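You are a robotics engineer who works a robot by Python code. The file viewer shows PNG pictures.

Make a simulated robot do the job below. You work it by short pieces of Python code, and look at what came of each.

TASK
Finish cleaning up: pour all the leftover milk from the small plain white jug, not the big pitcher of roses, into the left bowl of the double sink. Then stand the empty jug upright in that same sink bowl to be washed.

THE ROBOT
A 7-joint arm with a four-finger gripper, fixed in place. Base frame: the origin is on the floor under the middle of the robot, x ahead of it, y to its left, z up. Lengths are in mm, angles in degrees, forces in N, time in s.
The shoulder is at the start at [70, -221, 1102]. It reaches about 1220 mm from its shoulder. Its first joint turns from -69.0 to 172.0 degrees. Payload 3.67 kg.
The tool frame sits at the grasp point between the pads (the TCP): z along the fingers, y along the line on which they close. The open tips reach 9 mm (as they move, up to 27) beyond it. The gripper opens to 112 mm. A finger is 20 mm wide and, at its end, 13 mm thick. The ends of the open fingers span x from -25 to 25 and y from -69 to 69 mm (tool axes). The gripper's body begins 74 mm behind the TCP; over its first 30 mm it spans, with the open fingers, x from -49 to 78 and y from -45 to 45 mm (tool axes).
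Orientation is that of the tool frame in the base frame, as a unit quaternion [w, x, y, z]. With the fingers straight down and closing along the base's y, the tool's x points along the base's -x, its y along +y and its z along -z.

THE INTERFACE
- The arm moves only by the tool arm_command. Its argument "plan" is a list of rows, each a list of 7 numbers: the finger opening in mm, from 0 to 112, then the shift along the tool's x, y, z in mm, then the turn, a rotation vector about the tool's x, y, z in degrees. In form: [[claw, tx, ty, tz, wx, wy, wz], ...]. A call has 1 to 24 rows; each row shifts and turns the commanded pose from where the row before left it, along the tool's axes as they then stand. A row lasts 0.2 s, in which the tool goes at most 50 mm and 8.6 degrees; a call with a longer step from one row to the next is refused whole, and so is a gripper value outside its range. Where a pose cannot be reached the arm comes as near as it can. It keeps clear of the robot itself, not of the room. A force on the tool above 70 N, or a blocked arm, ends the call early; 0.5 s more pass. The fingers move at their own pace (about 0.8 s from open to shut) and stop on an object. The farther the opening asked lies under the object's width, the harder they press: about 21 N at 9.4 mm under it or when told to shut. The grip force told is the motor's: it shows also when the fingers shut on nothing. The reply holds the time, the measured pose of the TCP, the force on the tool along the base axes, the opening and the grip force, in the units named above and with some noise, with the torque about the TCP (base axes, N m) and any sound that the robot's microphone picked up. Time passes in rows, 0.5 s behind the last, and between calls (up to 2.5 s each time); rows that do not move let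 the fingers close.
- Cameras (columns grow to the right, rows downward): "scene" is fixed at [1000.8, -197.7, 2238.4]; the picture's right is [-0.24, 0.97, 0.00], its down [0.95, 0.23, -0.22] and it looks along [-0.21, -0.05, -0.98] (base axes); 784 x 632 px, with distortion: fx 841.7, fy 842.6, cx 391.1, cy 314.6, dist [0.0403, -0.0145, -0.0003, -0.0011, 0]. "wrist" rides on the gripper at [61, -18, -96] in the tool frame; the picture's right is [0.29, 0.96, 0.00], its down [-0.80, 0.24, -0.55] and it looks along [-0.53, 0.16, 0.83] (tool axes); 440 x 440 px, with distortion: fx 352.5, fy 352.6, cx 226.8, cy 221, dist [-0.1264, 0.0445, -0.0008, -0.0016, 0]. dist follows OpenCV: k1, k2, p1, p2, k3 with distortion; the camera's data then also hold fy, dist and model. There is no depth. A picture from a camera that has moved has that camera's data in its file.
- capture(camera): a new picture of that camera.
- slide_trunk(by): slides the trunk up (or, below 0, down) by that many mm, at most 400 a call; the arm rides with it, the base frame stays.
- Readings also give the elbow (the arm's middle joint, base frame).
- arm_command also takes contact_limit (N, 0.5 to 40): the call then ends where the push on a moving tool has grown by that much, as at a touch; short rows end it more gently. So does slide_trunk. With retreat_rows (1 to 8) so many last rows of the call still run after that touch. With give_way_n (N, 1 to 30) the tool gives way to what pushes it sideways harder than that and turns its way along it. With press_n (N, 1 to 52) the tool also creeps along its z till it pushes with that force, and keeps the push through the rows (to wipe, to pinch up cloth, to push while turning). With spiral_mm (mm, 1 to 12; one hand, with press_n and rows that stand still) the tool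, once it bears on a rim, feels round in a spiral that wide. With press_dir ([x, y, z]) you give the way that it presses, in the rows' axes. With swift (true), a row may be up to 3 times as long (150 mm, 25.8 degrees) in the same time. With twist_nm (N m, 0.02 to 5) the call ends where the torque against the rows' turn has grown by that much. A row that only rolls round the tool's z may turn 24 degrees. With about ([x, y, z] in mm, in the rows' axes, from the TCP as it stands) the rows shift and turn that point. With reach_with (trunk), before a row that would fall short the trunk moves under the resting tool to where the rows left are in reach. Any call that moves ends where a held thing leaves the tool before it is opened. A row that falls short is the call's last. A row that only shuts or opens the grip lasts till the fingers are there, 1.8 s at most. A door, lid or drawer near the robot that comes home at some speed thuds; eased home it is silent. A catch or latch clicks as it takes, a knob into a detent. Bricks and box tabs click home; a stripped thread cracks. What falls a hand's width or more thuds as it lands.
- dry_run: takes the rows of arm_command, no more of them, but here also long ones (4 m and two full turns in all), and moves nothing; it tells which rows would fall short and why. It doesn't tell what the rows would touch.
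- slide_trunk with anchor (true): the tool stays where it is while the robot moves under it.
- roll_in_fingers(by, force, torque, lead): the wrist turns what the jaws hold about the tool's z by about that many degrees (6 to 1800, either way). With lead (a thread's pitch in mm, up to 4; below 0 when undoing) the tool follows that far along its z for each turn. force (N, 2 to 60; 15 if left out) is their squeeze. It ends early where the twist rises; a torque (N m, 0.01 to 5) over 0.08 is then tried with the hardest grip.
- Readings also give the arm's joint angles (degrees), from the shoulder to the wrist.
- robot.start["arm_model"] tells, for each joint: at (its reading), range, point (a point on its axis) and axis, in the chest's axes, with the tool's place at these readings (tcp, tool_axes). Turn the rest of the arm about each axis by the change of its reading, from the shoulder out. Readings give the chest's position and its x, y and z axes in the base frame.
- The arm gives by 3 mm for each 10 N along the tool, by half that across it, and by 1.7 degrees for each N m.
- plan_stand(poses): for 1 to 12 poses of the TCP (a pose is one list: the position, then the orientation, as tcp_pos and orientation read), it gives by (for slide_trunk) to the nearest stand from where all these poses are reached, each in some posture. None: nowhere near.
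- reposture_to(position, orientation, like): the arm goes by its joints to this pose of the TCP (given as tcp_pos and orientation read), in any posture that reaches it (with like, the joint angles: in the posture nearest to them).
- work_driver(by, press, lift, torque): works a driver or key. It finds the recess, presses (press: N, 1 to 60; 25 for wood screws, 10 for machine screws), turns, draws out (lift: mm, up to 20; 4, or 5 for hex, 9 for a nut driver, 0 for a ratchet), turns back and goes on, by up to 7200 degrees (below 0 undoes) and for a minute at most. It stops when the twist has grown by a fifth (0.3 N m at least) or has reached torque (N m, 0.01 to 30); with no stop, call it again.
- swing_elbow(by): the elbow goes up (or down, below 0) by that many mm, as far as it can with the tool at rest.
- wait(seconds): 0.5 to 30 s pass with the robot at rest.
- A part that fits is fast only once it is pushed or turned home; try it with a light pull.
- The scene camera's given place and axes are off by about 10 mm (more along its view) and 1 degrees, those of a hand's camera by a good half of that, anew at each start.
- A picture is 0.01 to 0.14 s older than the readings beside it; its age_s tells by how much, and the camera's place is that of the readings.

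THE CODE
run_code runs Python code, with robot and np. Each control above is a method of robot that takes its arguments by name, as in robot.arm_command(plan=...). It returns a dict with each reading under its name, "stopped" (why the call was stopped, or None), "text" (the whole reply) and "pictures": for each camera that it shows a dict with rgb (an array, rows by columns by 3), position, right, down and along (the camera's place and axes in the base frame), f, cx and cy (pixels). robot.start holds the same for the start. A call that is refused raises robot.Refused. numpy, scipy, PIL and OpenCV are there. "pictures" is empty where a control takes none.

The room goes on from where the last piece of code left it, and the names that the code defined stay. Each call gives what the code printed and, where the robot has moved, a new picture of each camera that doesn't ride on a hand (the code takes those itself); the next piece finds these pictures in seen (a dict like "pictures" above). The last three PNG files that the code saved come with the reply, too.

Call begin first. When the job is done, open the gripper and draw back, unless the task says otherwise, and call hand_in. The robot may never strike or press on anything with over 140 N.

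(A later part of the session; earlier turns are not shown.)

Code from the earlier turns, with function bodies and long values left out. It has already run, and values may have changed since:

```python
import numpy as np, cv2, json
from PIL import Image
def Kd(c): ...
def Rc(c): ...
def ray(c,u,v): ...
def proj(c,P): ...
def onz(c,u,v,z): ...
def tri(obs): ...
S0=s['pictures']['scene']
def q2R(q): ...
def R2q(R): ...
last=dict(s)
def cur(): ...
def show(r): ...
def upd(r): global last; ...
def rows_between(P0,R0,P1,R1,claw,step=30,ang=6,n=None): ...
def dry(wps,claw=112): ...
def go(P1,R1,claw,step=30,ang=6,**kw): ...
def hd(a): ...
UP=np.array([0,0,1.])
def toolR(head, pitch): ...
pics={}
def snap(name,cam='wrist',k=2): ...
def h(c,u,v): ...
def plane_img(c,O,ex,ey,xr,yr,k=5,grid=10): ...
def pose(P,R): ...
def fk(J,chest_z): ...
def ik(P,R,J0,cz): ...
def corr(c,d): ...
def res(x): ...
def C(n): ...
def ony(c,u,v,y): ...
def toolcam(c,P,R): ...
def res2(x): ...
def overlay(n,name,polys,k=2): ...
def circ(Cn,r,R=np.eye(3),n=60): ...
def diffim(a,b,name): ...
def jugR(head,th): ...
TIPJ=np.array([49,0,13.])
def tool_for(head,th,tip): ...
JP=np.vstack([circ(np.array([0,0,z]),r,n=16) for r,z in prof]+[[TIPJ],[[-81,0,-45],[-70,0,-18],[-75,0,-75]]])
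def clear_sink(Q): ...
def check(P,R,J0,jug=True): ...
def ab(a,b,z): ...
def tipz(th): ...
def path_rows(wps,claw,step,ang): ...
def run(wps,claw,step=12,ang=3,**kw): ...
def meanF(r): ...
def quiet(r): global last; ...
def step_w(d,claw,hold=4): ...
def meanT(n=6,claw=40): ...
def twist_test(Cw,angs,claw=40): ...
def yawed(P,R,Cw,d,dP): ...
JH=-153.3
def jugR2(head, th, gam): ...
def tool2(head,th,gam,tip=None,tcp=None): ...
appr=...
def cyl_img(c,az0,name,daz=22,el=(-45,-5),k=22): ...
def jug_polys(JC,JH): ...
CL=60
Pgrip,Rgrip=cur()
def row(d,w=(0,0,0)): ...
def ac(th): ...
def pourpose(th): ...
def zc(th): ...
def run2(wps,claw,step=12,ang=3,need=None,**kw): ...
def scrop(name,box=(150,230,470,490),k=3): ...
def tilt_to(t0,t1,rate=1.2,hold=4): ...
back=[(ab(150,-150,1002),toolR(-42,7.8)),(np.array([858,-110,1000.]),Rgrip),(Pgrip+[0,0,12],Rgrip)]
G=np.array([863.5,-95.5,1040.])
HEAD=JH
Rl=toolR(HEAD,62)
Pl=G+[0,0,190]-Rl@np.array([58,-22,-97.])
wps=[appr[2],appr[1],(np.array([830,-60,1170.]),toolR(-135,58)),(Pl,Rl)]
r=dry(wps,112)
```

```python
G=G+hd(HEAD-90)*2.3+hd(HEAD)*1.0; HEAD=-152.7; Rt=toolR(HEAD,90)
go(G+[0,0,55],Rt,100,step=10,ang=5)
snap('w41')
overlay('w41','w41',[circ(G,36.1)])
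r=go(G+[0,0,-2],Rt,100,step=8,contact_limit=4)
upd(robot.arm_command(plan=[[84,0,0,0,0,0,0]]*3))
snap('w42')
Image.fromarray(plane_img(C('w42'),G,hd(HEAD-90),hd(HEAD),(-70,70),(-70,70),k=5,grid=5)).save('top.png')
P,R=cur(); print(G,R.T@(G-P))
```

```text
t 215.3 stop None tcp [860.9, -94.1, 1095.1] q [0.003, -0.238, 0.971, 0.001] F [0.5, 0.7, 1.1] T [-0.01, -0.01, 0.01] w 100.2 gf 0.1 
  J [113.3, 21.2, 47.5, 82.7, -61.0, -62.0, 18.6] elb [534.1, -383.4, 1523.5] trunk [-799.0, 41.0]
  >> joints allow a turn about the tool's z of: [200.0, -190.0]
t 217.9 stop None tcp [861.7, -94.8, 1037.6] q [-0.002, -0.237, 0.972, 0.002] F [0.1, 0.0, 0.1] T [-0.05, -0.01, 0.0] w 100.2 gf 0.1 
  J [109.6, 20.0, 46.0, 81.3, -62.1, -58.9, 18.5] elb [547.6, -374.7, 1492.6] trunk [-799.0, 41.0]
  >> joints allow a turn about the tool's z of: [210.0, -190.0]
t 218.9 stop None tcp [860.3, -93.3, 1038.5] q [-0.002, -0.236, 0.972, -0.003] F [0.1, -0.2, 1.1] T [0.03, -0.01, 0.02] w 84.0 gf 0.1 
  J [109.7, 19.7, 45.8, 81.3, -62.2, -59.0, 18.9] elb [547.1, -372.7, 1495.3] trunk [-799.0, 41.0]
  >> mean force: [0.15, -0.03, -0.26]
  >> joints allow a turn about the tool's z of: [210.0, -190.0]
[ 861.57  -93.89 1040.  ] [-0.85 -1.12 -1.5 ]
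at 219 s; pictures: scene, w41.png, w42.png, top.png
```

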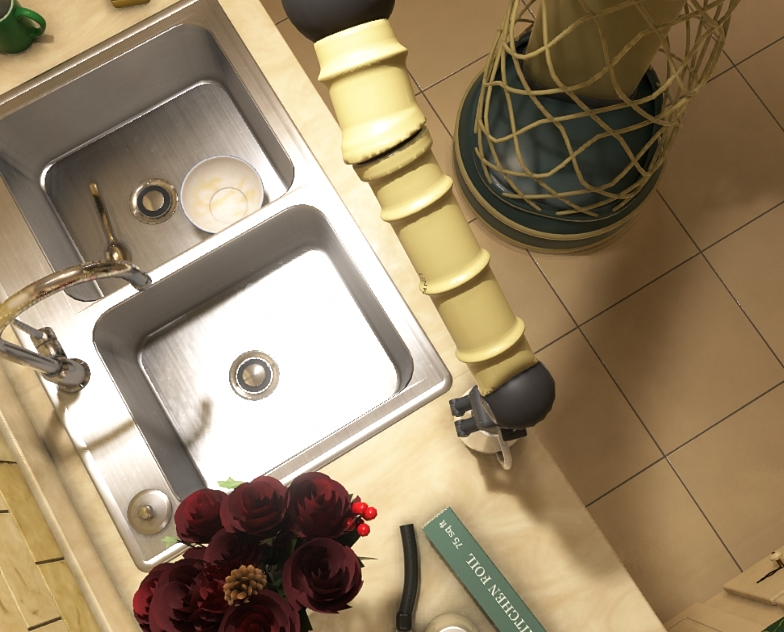

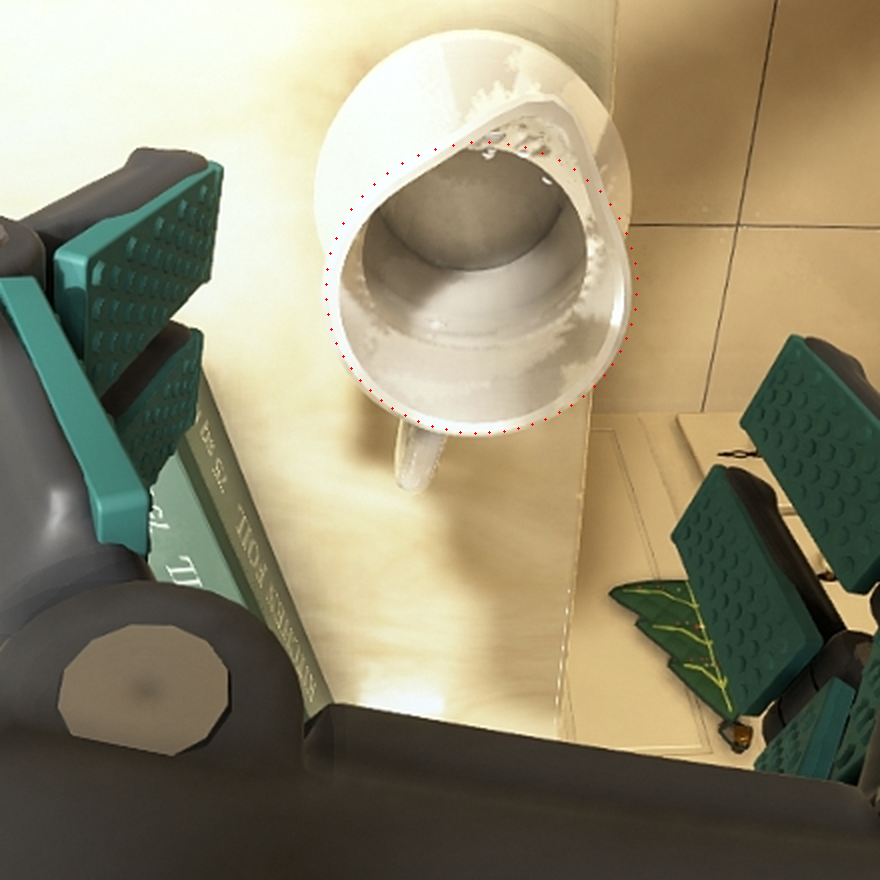

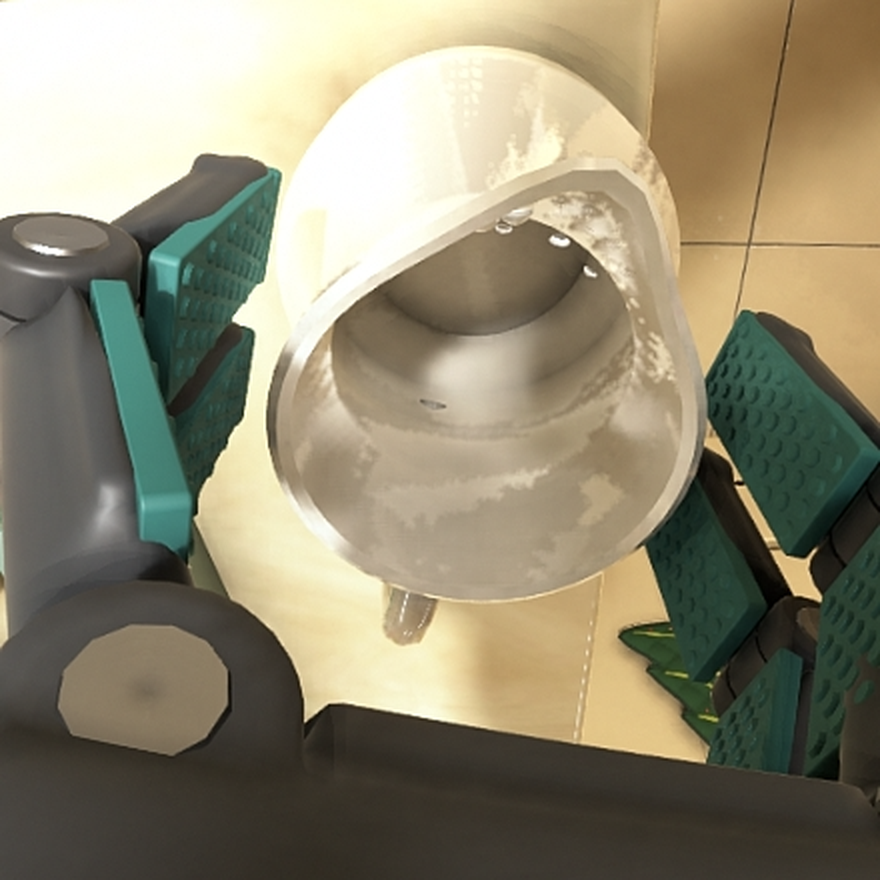

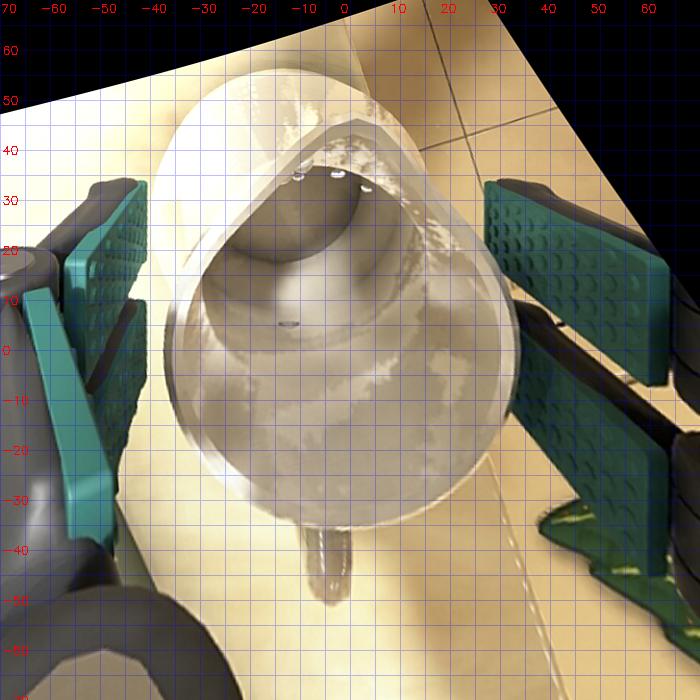

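```python
upd(robot.arm_command(plan=[[84,-0.6,-2.2,0,0,0,0],[84,0,0,0,0,0,0]]))
CL=40
upd(robot.arm_command(plan=[[w,0,0,0,0,0,0] for w in (80,76,72,68,64,58,50,40,40,40)]))
Pgrip2,Rgrip2=cur(); snap('w43')
for i in range(3): r=step_w([0,0,2],CL,hold=3)
P,R=cur(); up=R.T@UP; Z=row([0,0,0])
if meanF(r)[2]<-3:
    r=upd(robot.arm_command(plan=[row(up*12),row(-up*11),row(up*11),row(-up*11),row(up*11),Z,Z,Z,Z]))
    r=upd(robot.wait(seconds=3))
snap('w44'); diffim('w43','w44','d')
```

```text
t 219.6 stop None tcp [862.7, -96.7, 1038.6] q [-0.002, -0.236, 0.972, -0.003] F [0.0, -0.1, -0.2] T [-0.01, -0.05, 0.02] w 84.0 gf 0.0 
  J [109.6, 19.8, 45.8, 81.0, -62.2, -59.1, 18.5] elb [547.8, -372.0, 1492.9] trunk [-799.0, 41.0]
  >> joints allow a turn about the tool's z of: [210.0, -190.0]
t 222.6 stop None tcp [862.9, -95.6, 1038.2] q [-0.001, -0.238, 0.971, -0.001] F [-0.6, 1.2, 1.7] T [0.0, -0.02, 0.02] w 68.6 gf 20.8 
  J [109.6, 19.9, 45.9, 81.0, -62.0, -59.1, 18.3] elb [549.2, -375.0, 1493.3] trunk [-799.0, 41.0]
  >> mean force: [-0.38, 0.96, 0.57]
  >> joints allow a turn about the tool's z of: [210.0, -190.0]
223.5 [863.4, -97.1, 1038.6] F [-0.09  0.46 -3.17] T [-0.03, 0.03, -0.02] w 68.6 gf 20.5 
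224.4 [862.9, -97.8, 1040.0] F [ 0.02 -0.23 -3.96] T [0.01, 0.02, 0.0] w 68.6 gf 20.6 
225.3 [863.9, -96.3, 1042.8] F [ 0.14  0.25 -3.23] T [-0.02, -0.02, -0.02] w 68.6 gf 20.9 
t 227.2 stop None tcp [862.2, -98.3, 1055.7] q [-0.002, -0.237, 0.972, -0.002] F [-1.0, -0.2, -4.3] T [-0.04, 0.01, -0.01] w 68.6 gf 20.8 
  J [110.4, 20.6, 46.9, 81.5, -62.2, -60.5, 18.4] elb [544.0, -377.9, 1500.9] trunk [-799.0, 41.0]
  >> mean force: [-0.38, 0.03, -3.19]
  >> joints allow a turn about the tool's z of: [210.0, -190.0]
t 230.2 stop None tcp [862.5, -98.2, 1055.5] q [-0.002, -0.237, 0.972, -0.002] F [0.0, 0.0, -3.8] T [0.0, 0.0, -0.01] w 68.6 gf 20.9 
  J [110.4, 20.6, 46.9, 81.5, -62.2, -60.5, 18.4] elb [544.0, -377.9, 1500.9] trunk [-799.0, 41.0]
  >> mean force: [-0.07, -0.03, -3.63]
at 230 s; pictures: scene, w43.png, w44.png, d.png
```

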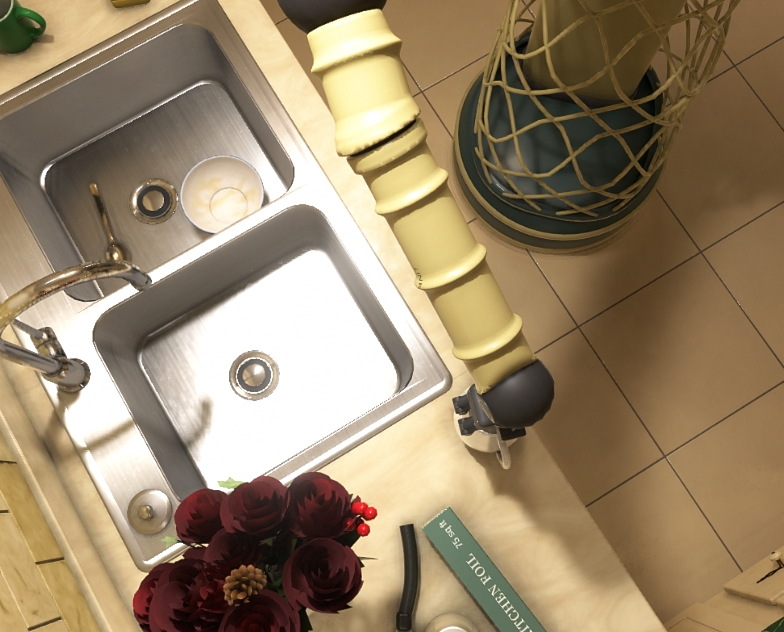

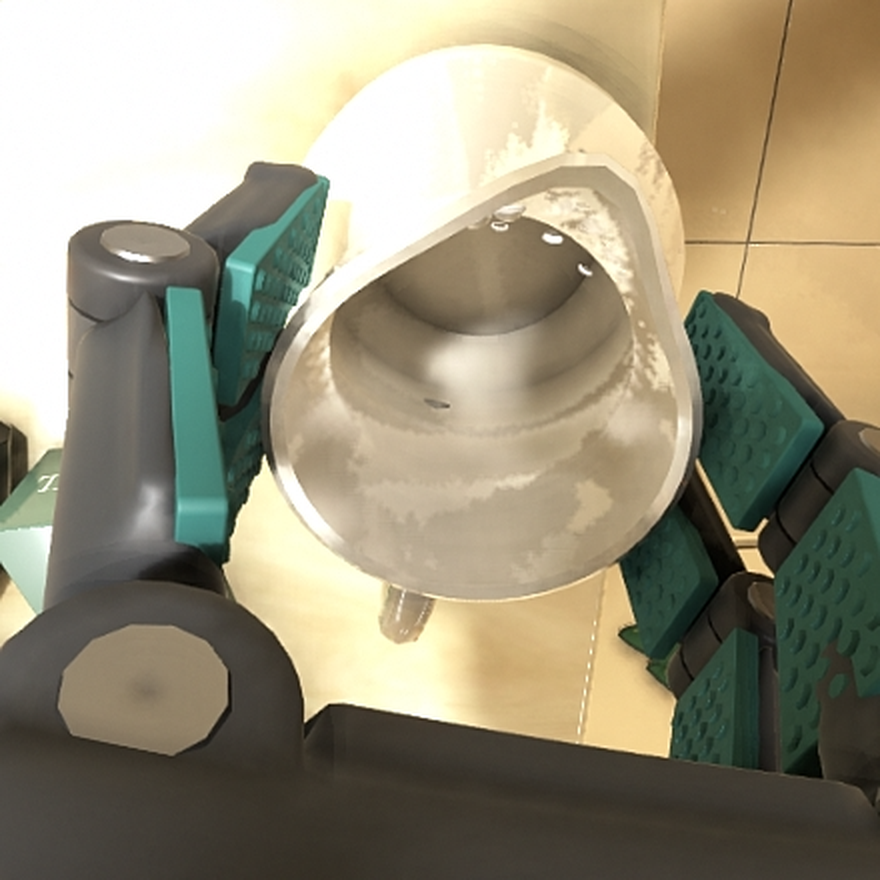

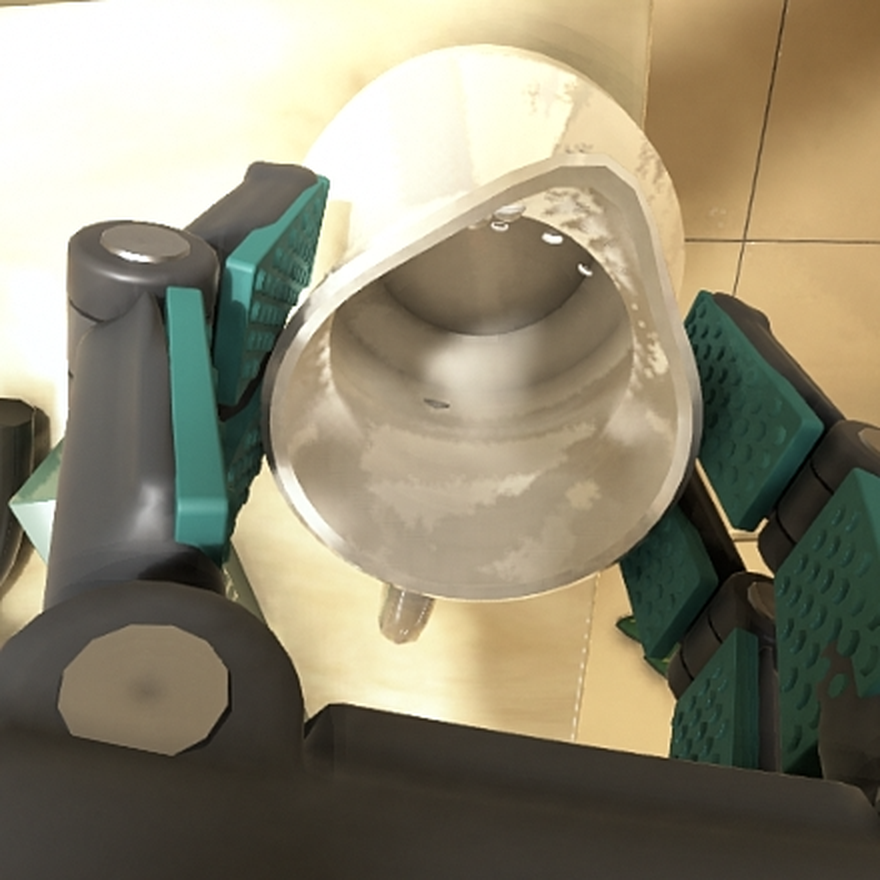

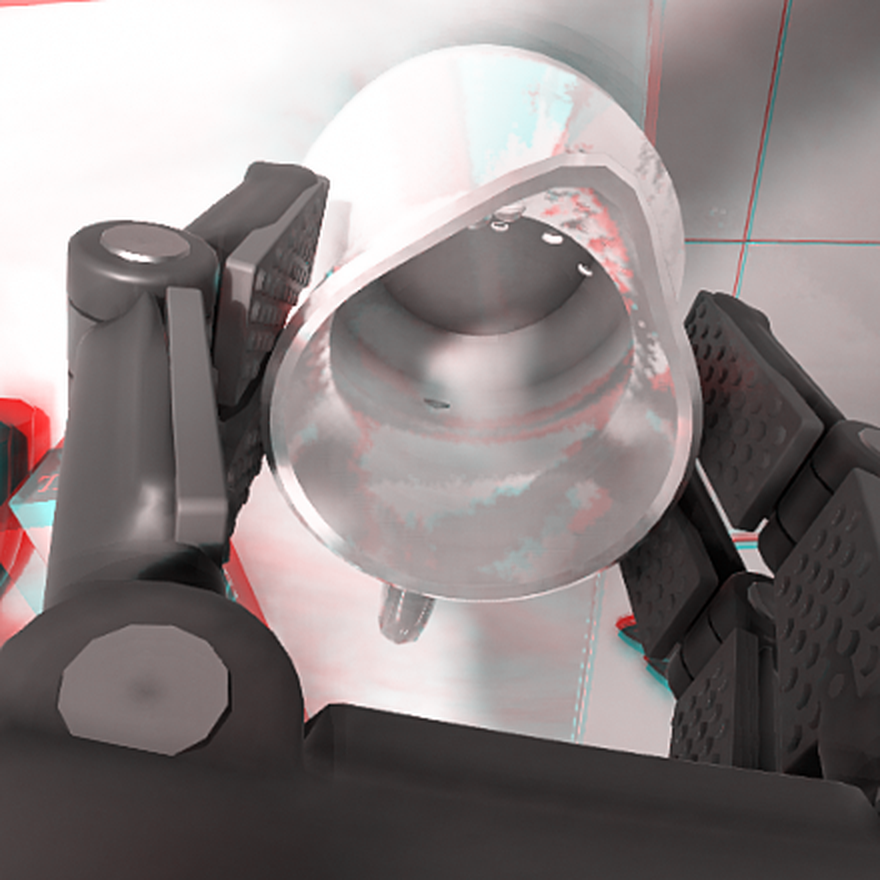

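```python
RJT=Rgrip2.T@jugR(HEAD,0); OJT=np.array([0,0,-1.8]); TIPT=OJT+RJT@TIPJ; JPT=OJT+JP@RJT.T
A_,B_=20,-92
wps=[(np.array([860,-110,1068.]),Rgrip2),(ab(150,-150,1068),Rgrip2),(ab(A_,B_,1066),Rgrip2),(ab(A_,B_,960),Rgrip2),(ab(A_,B_,885),Rgrip2)]
J=np.array(last['joint angles'])
for P,R in wps: J=check(P,R,J)
r=dry(wps+[(ab(A_,B_,850),Rgrip2)],CL)
if 'every row is in reach' in r['text']:
    ok=run2(wps[:1],CL,step=5,need=68.6)
    if ok: ok=run2(wps[1:3],CL,step=14,need=68.6)
    if ok: ok=run2(wps[3:],CL,step=10,need=68.6,contact_limit=5)
    r=upd(robot.wait(seconds=1))
    c=snap('w45')
```

```text
[ 860. -110. 1068.] jug 24 hand 123 arm 313 tap 302 rose 120 [111.  22.  47.  83. -62. -61.  18.] e 0.0
[ 846. -266. 1068.] jug 24 hand 123 arm 314 tap 201 rose 81 [114.  34.  43.  86. -65. -61.   9.] e 0.0
[ 795. -399. 1066.] jug 72 hand 125 arm 328 tap 81 rose 161 [119.  47.  38.  92. -69. -61.   3.] e 0.0
[ 795. -399.  960.] jug 57 hand 35 arm 228 tap 81 rose 162 [110.  45.  37.  89. -72. -54.   4.] e 0.0
[ 795. -399.  885.] jug 21 hand 32 arm 161 tap 98 rose 165 [103.  43.  37.  85. -73. -49.   4.] e 0.0
every row is in reach
t 231.4 stop None tcp [859.7, -109.7, 1068.7] q [-0.001, -0.237, 0.972, -0.001] F [0.0, -1.3, -2.7] T [-0.02, 0.02, 0.0] w 68.6 gf 20.8 
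  J [111.7, 21.7, 46.5, 82.6, -61.8, -60.8, 18.0] elb [537.5, -388.2, 1508.8] trunk [-799.0, 41.0]
  >> joints allow a turn about the tool's z of: [210.0, -190.0]
t 236.6 stop None tcp [796.2, -396.5, 1063.7] q [0.0, -0.238, 0.971, 0.0] F [-1.0, 0.8, -3.5] T [-0.02, -0.02, -0.04] w 68.6 gf 20.4 
  J [118.9, 46.8, 38.1, 92.0, -69.2, -61.0, 3.4] elb [408.3, -586.2, 1503.8] trunk [-799.0, 41.0]
  >> joints allow a turn about the tool's z of: [250.0, -170.0]
t 244.2 stop None tcp [794.2, -398.7, 884.1] q [0.001, -0.238, 0.971, 0.0] F [0.3, 0.1, -3.8] T [-0.04, -0.02, 0.01] w 68.6 gf 20.7 
  J [104.7, 42.5, 36.1, 86.0, -71.9, -48.0, 3.8] elb [462.4, -554.1, 1416.9] trunk [-799.0, 41.0]
  >> joints allow a turn about the tool's z of: [250.0, -170.0]
t 245.2 stop None tcp [794.0, -399.0, 884.3] q [0.001, -0.236, 0.972, 0.0] F [0.4, -0.3, -3.7] T [0.01, 0.03, -0.01] w 68.6 gf 20.3 
  J [104.7, 42.5, 36.1, 86.0, -71.9, -48.0, 3.9] elb [460.2, -558.6, 1419.0] trunk [-794.0, 46.0]
  >> mean force: [-0.12, -0.29, -3.54]
at 245 s; pictures: scene, w45.png
```

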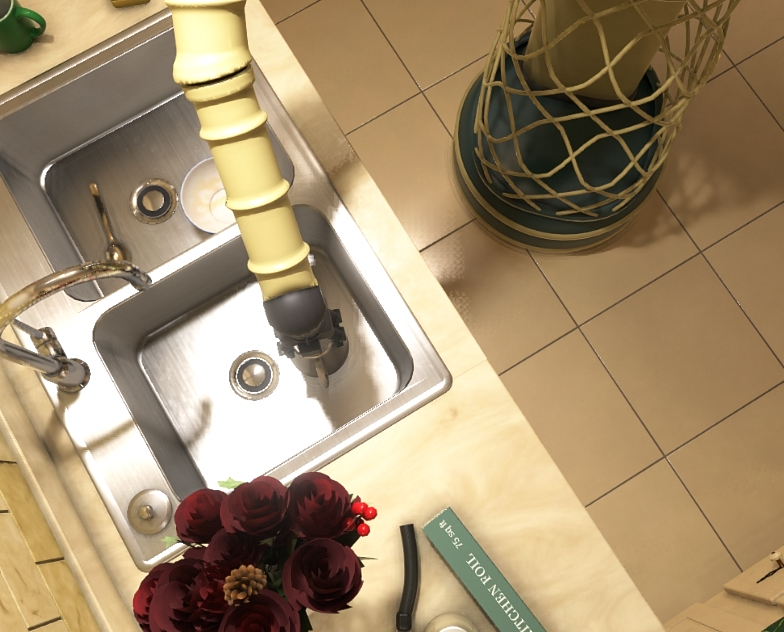

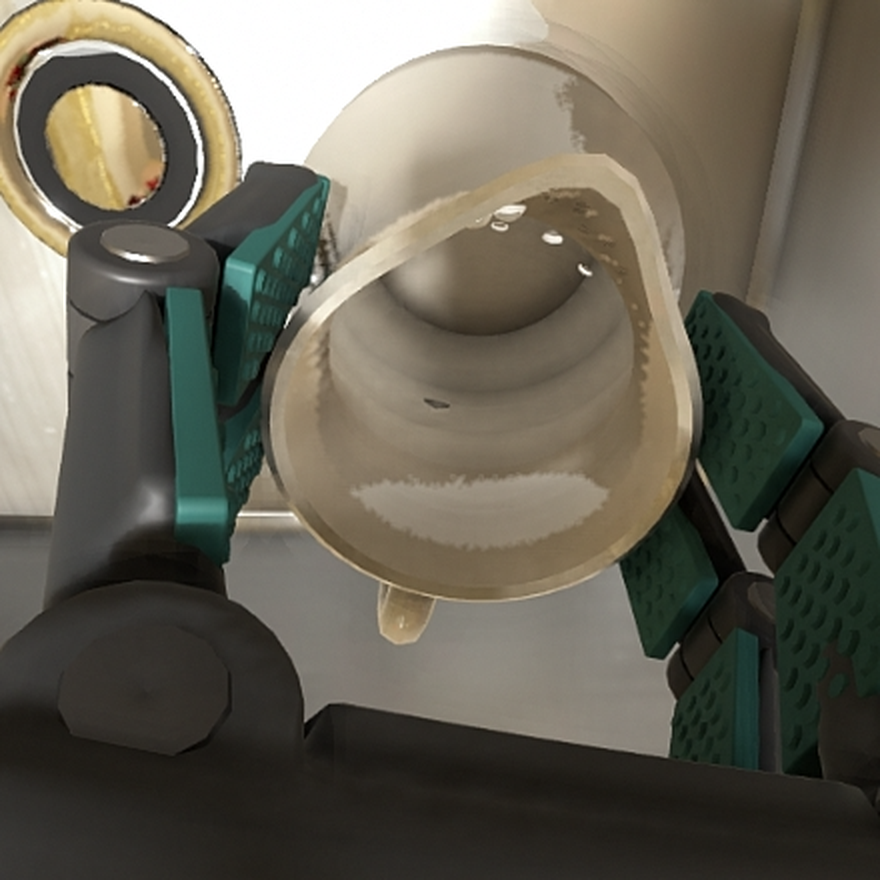

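```python
P,R=cur(); dn=R.T@(-UP)
r=upd(robot.arm_command(plan=[row(dn*1.5)]*22,contact_limit=3))
r=upd(robot.wait(seconds=1))
c=snap('w46')
```

```text
t 248.6 stop stopped in row 14: the force on the tool changed by as much as was asked; the commanded pose now lies on the row's line, as far along as the tool got tcp [794.0, -399.4, 868.9] q [0.001, -0.236, 0.972, 0.0] F [-0.4, 1.1, -3.5] T [-0.06, 0.03, -0.01] w 68.6 gf 20.6 
  J [103.3, 41.9, 35.8, 84.9, -71.6, -46.8, 3.5] elb [467.0, -550.9, 1411.1] trunk [-794.0, 46.0]
  >> joints allow a turn about the tool's z of: [250.0, -170.0]
  >> stopped in row 14: the force on the tool changed by as much as was asked; the commanded pose now lies on the row's line, as far along as the tool got
t 249.6 stop None tcp [794.1, -399.4, 868.8] q [0.001, -0.236, 0.972, 0.0] F [-0.6, -0.1, -3.5] T [0.0, 0.03, 0.02] w 68.6 gf 20.1 
  J [103.3, 41.8, 35.8, 84.9, -71.7, -46.8, 3.5] elb [467.0, -550.9, 1411.1] trunk [-794.0, 46.0]
  >> mean force: [-0.29, 0.13, -3.43]
at 250 s; pictures: scene, w46.png
```

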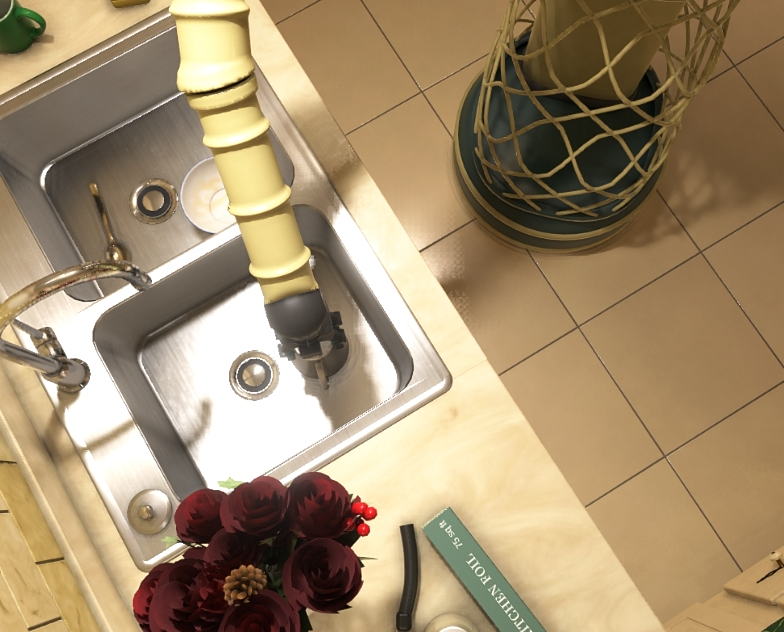

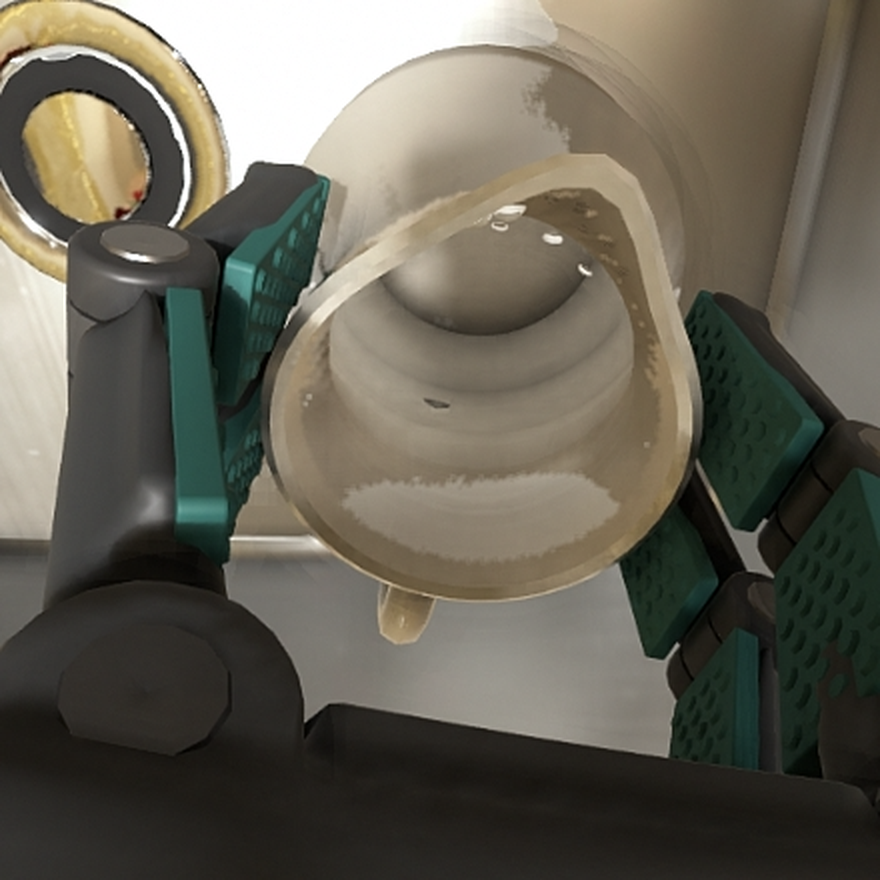

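```python
for i in range(6):
    r=step_w([0,0,-0.9],CL,hold=4)
    if meanF(r)[2]>-0.3: break
if meanF(r)[2]>-0.3:
    upd(robot.arm_command(plan=[[w,0,0,0,0,0,0] for w in (58,64,70,76,84,92,96,96)]))
    snap('w47')
    P,R=cur()
    r=go(P+[0,0,60],R,96,step=8,contact_limit=4)
    snap('w48')
```

```text
250.7 [794.2, -399.1, 868.7] F [-0.24  0.04 -1.57] T [-0.11, 0.06, 0.01] w 68.6 gf 20.3 
251.8 [793.5, -398.9, 868.6] F [ 0.66 -0.13  1.05] T [-0.15, -0.17, 0.01] w 68.6 gf 20.6 
t 254.6 stop None tcp [794.9, -398.5, 868.2] q [0.002, -0.238, 0.971, -0.005] F [-0.6, -0.2, 1.0] T [-0.01, 0.04, -0.01] w 95.5 gf 0.0 
  J [103.5, 41.5, 35.2, 85.2, -72.1, -46.5, 4.2] elb [468.8, -551.5, 1413.0] trunk [-794.0, 46.0]
  >> mean force: [0.03, 0.08, -0.72]
  >> joints allow a turn about the tool's z of: [250.0, -170.0]
t 257.7 stop None tcp [795.0, -400.0, 925.8] q [0.002, -0.238, 0.971, -0.001] F [0.6, 0.8, 0.2] T [0.04, 0.02, -0.02] w 95.5 gf 0.0 
  J [109.1, 43.3, 35.0, 88.1, -70.6, -50.2, 3.4] elb [450.0, -563.2, 1446.2] trunk [-794.0, 46.0]
  >> joints allow a turn about the tool's z of: [250.0, -170.0]
at 258 s; pictures: scene, w47.png, w48.png
```

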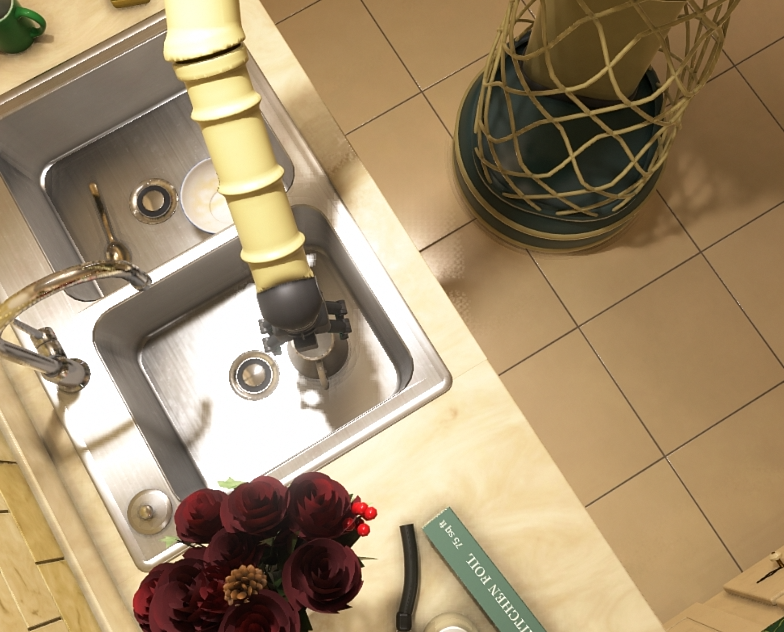

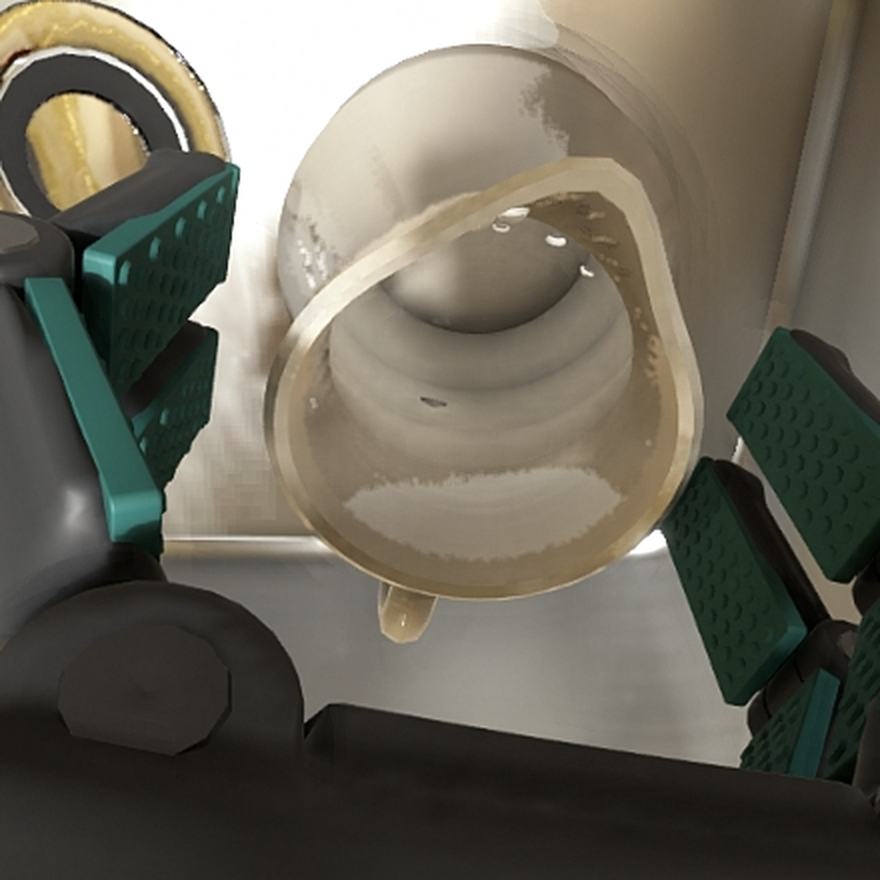

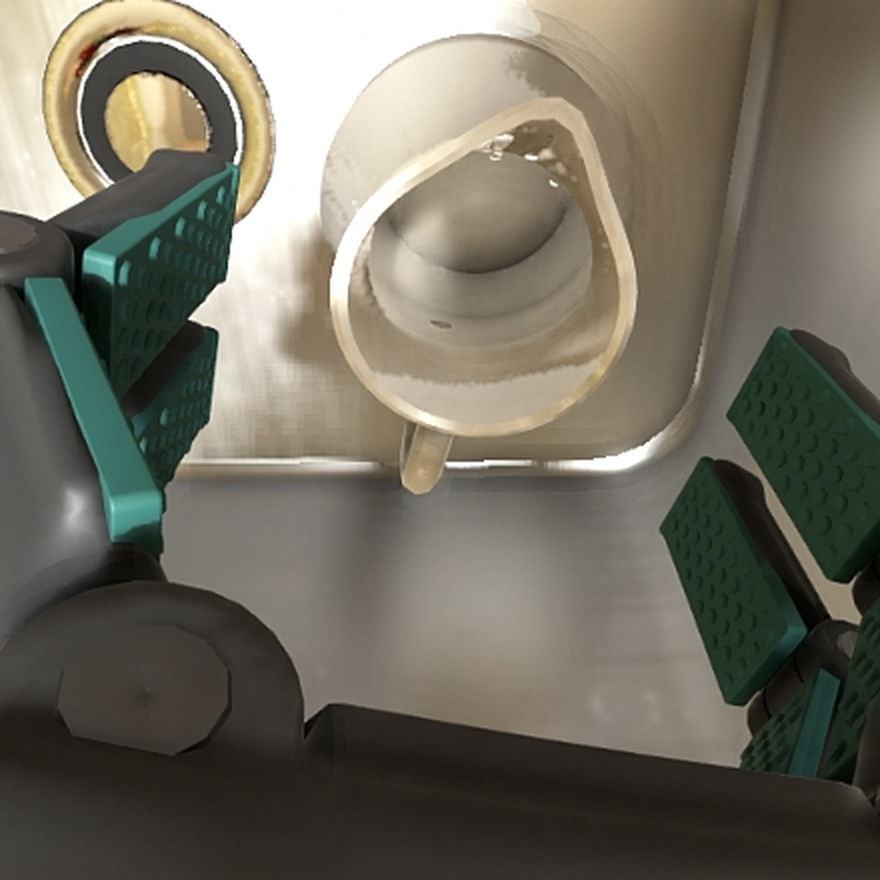

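```python
P,R=cur()
run2([(P+[0,0,130],R),(np.array([735,-340,1150.]),toolR(160,80))],112,step=20,ang=5)
snap('w49')
run2([(np.array([680,-150,1205.]),toolR(180,90))],112,step=25,ang=5)
upd(robot.wait(seconds=3))
scrop('s50',box=(80,190,560,520),k=3)
A=S0['rgb'].mean(2);Bb=pics['s50']['rgb'].mean(2)
Image.fromarray(np.stack([A,Bb,Bb],2).clip(0,255).astype(np.uint8)).resize((1176,948),Image.LANCZOS).save('d.png')
```

```text
t 261.5 stop None tcp [735.9, -340.6, 1152.2] q [-0.089, 0.173, 0.981, 0.015] F [-0.6, 0.2, 0.3] T [0.02, 0.01, -0.02] w 111.4 gf 0.2 
  J [130.4, 42.0, 31.3, 97.4, -52.4, -67.8, 48.7] elb [394.4, -553.8, 1588.1] trunk [-800.0, 40.0]
  >> joints allow a turn about the tool's z of: [190.0, -230.0]
t 263.8 stop None tcp [679.1, -149.1, 1205.5] q [0.001, 0.001, 1.0, 0.0] F [0.6, 0.1, 0.6] T [0.02, -0.02, 0.02] w 111.4 gf 0.1 
  J [135.5, 31.6, 39.3, 112.4, -58.8, -59.0, 54.7] elb [408.4, -472.4, 1655.7] trunk [-800.0, 40.0]
  >> joints allow a turn about the tool's z of: [180.0, -230.0]
t 266.8 stop None tcp [679.0, -148.9, 1205.1] q [0.001, 0.001, 1.0, -0.001] F [0.5, -0.4, -0.4] T [0.01, 0.01, -0.04] w 111.4 gf 0.2 
  J [135.6, 31.5, 39.2, 112.5, -58.9, -59.0, 54.7] elb [408.4, -472.4, 1655.7] trunk [-800.0, 40.0]
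  >> mean force: [-0.04, -0.02, -0.09]
at 267 s; pictures: scene, w49.png, s50.png, d.png
```

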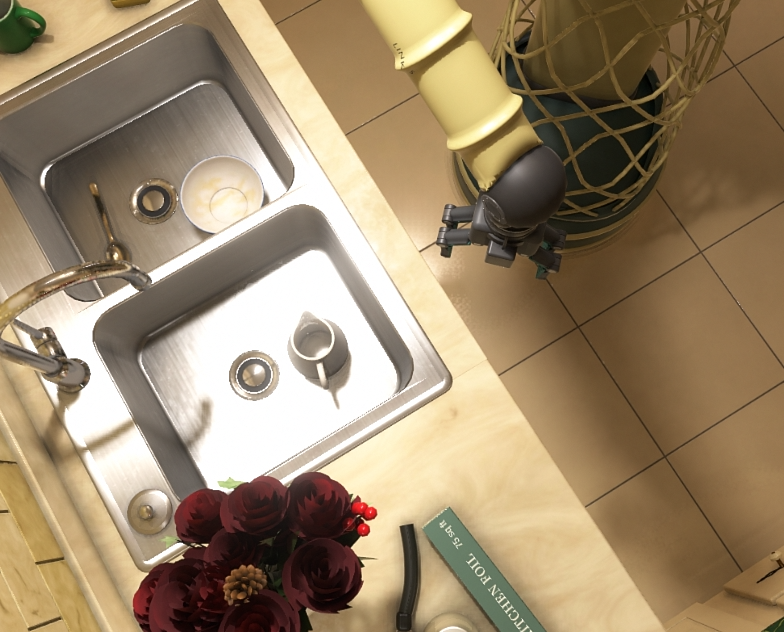

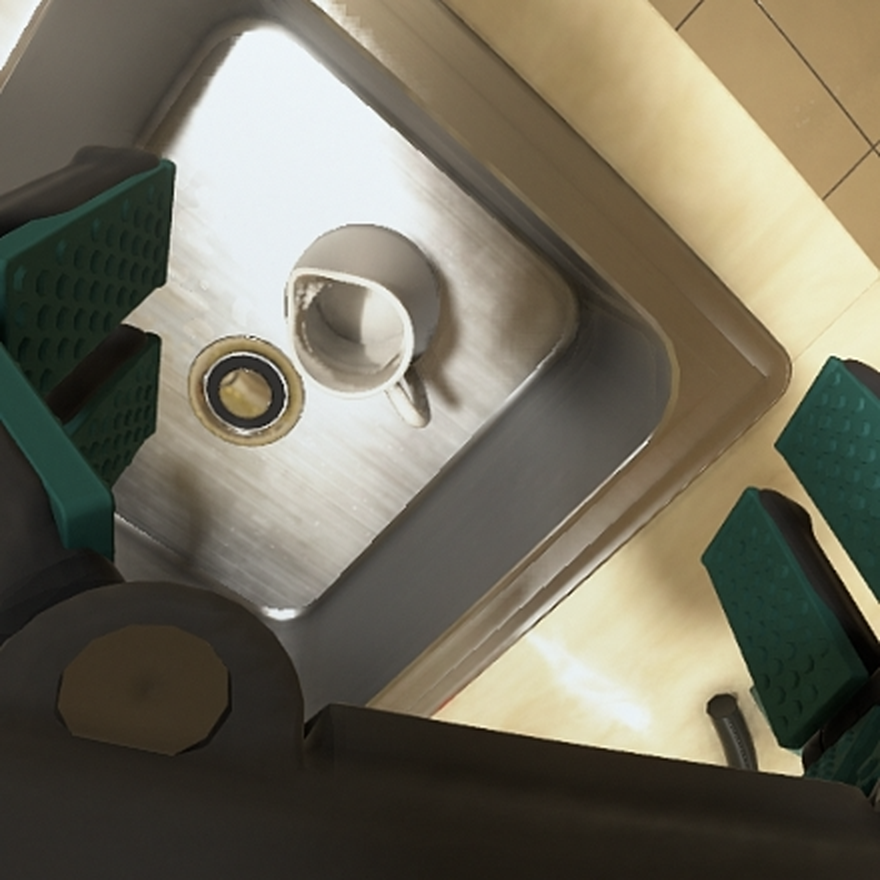

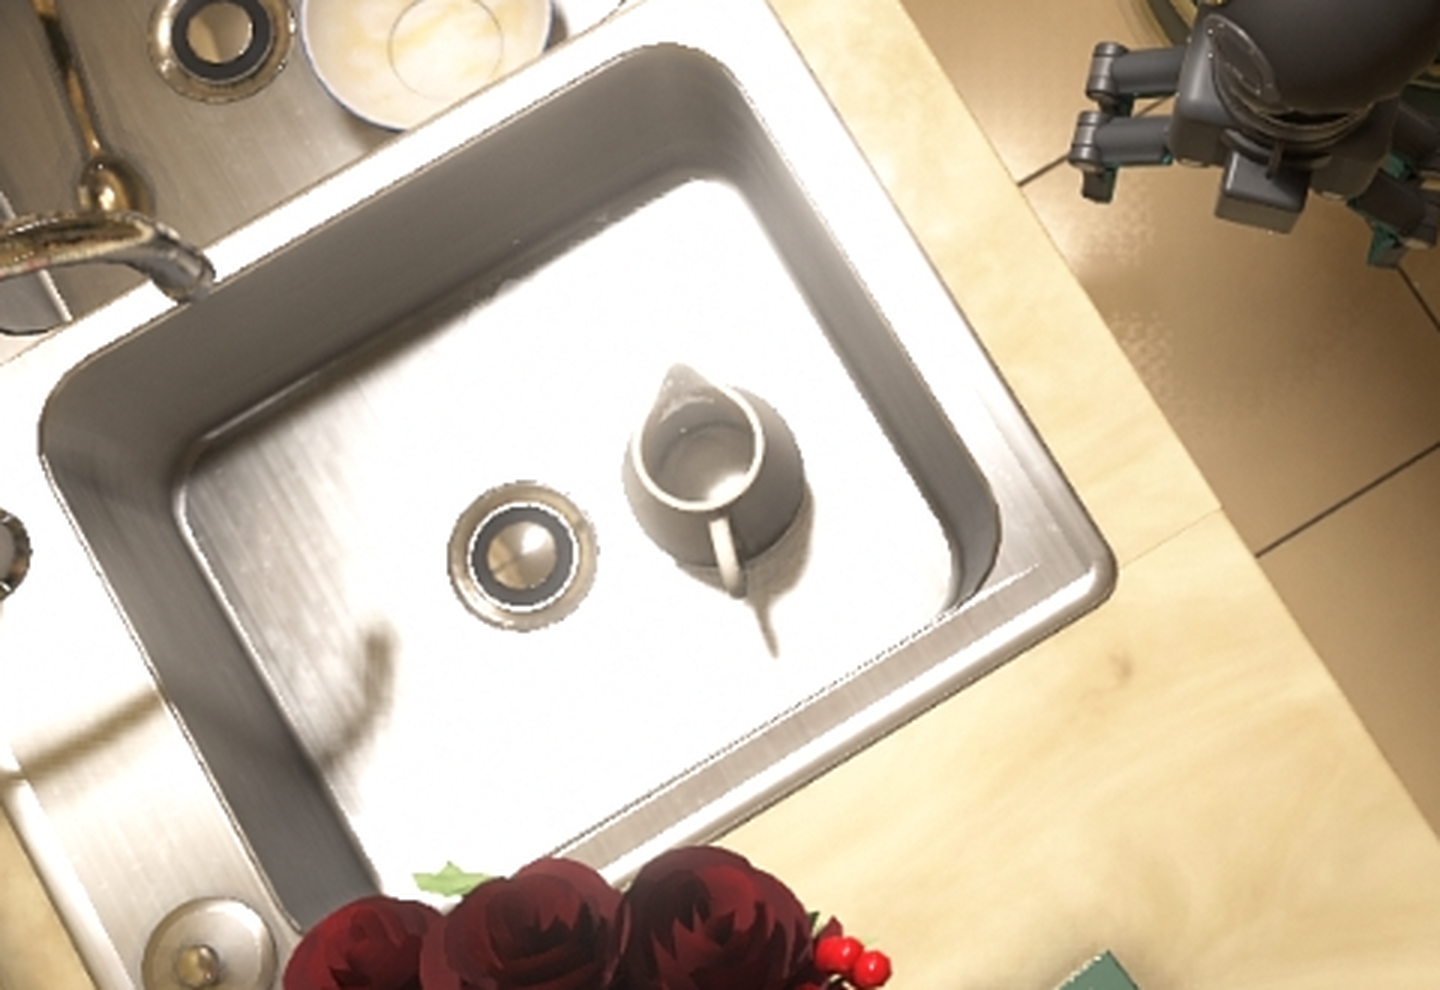

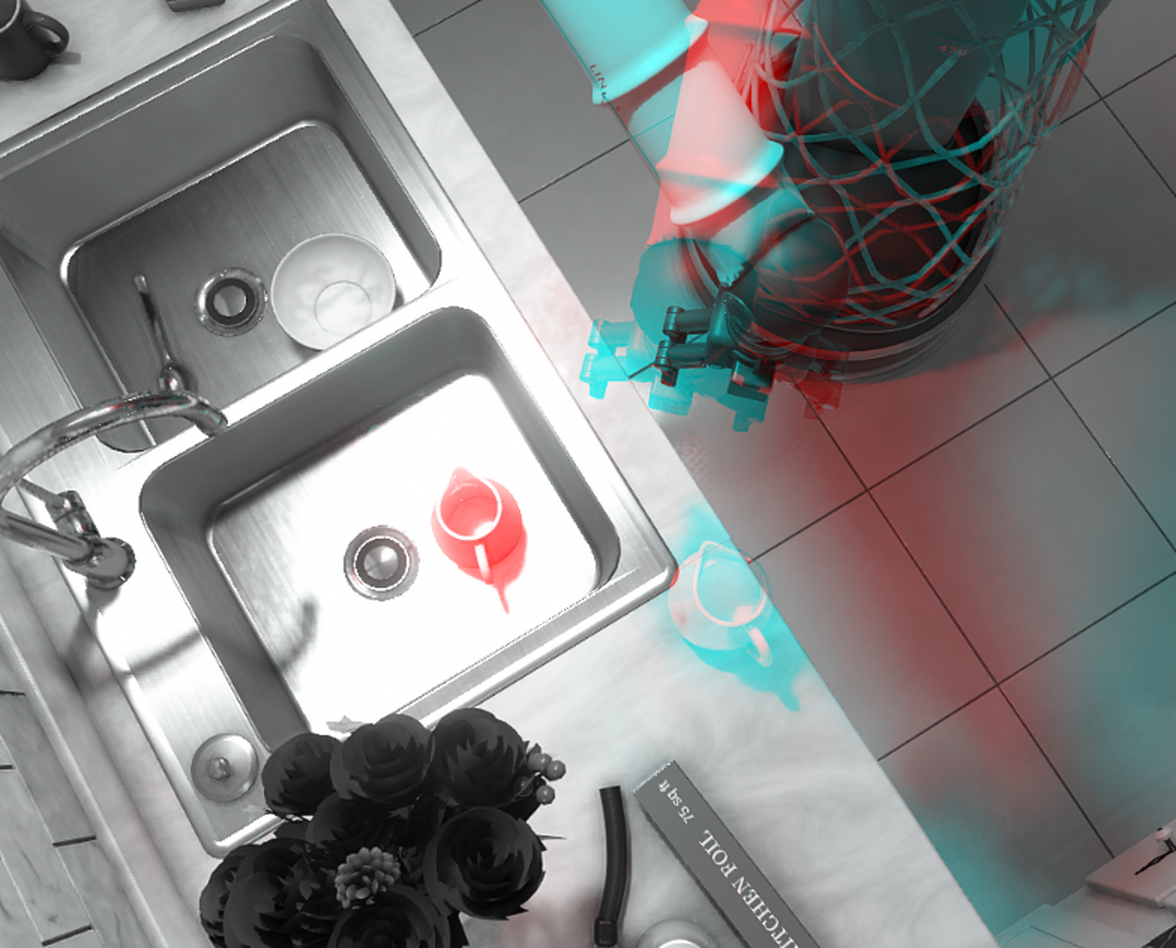

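Request:
hand_in()

```text
Handed in.
```

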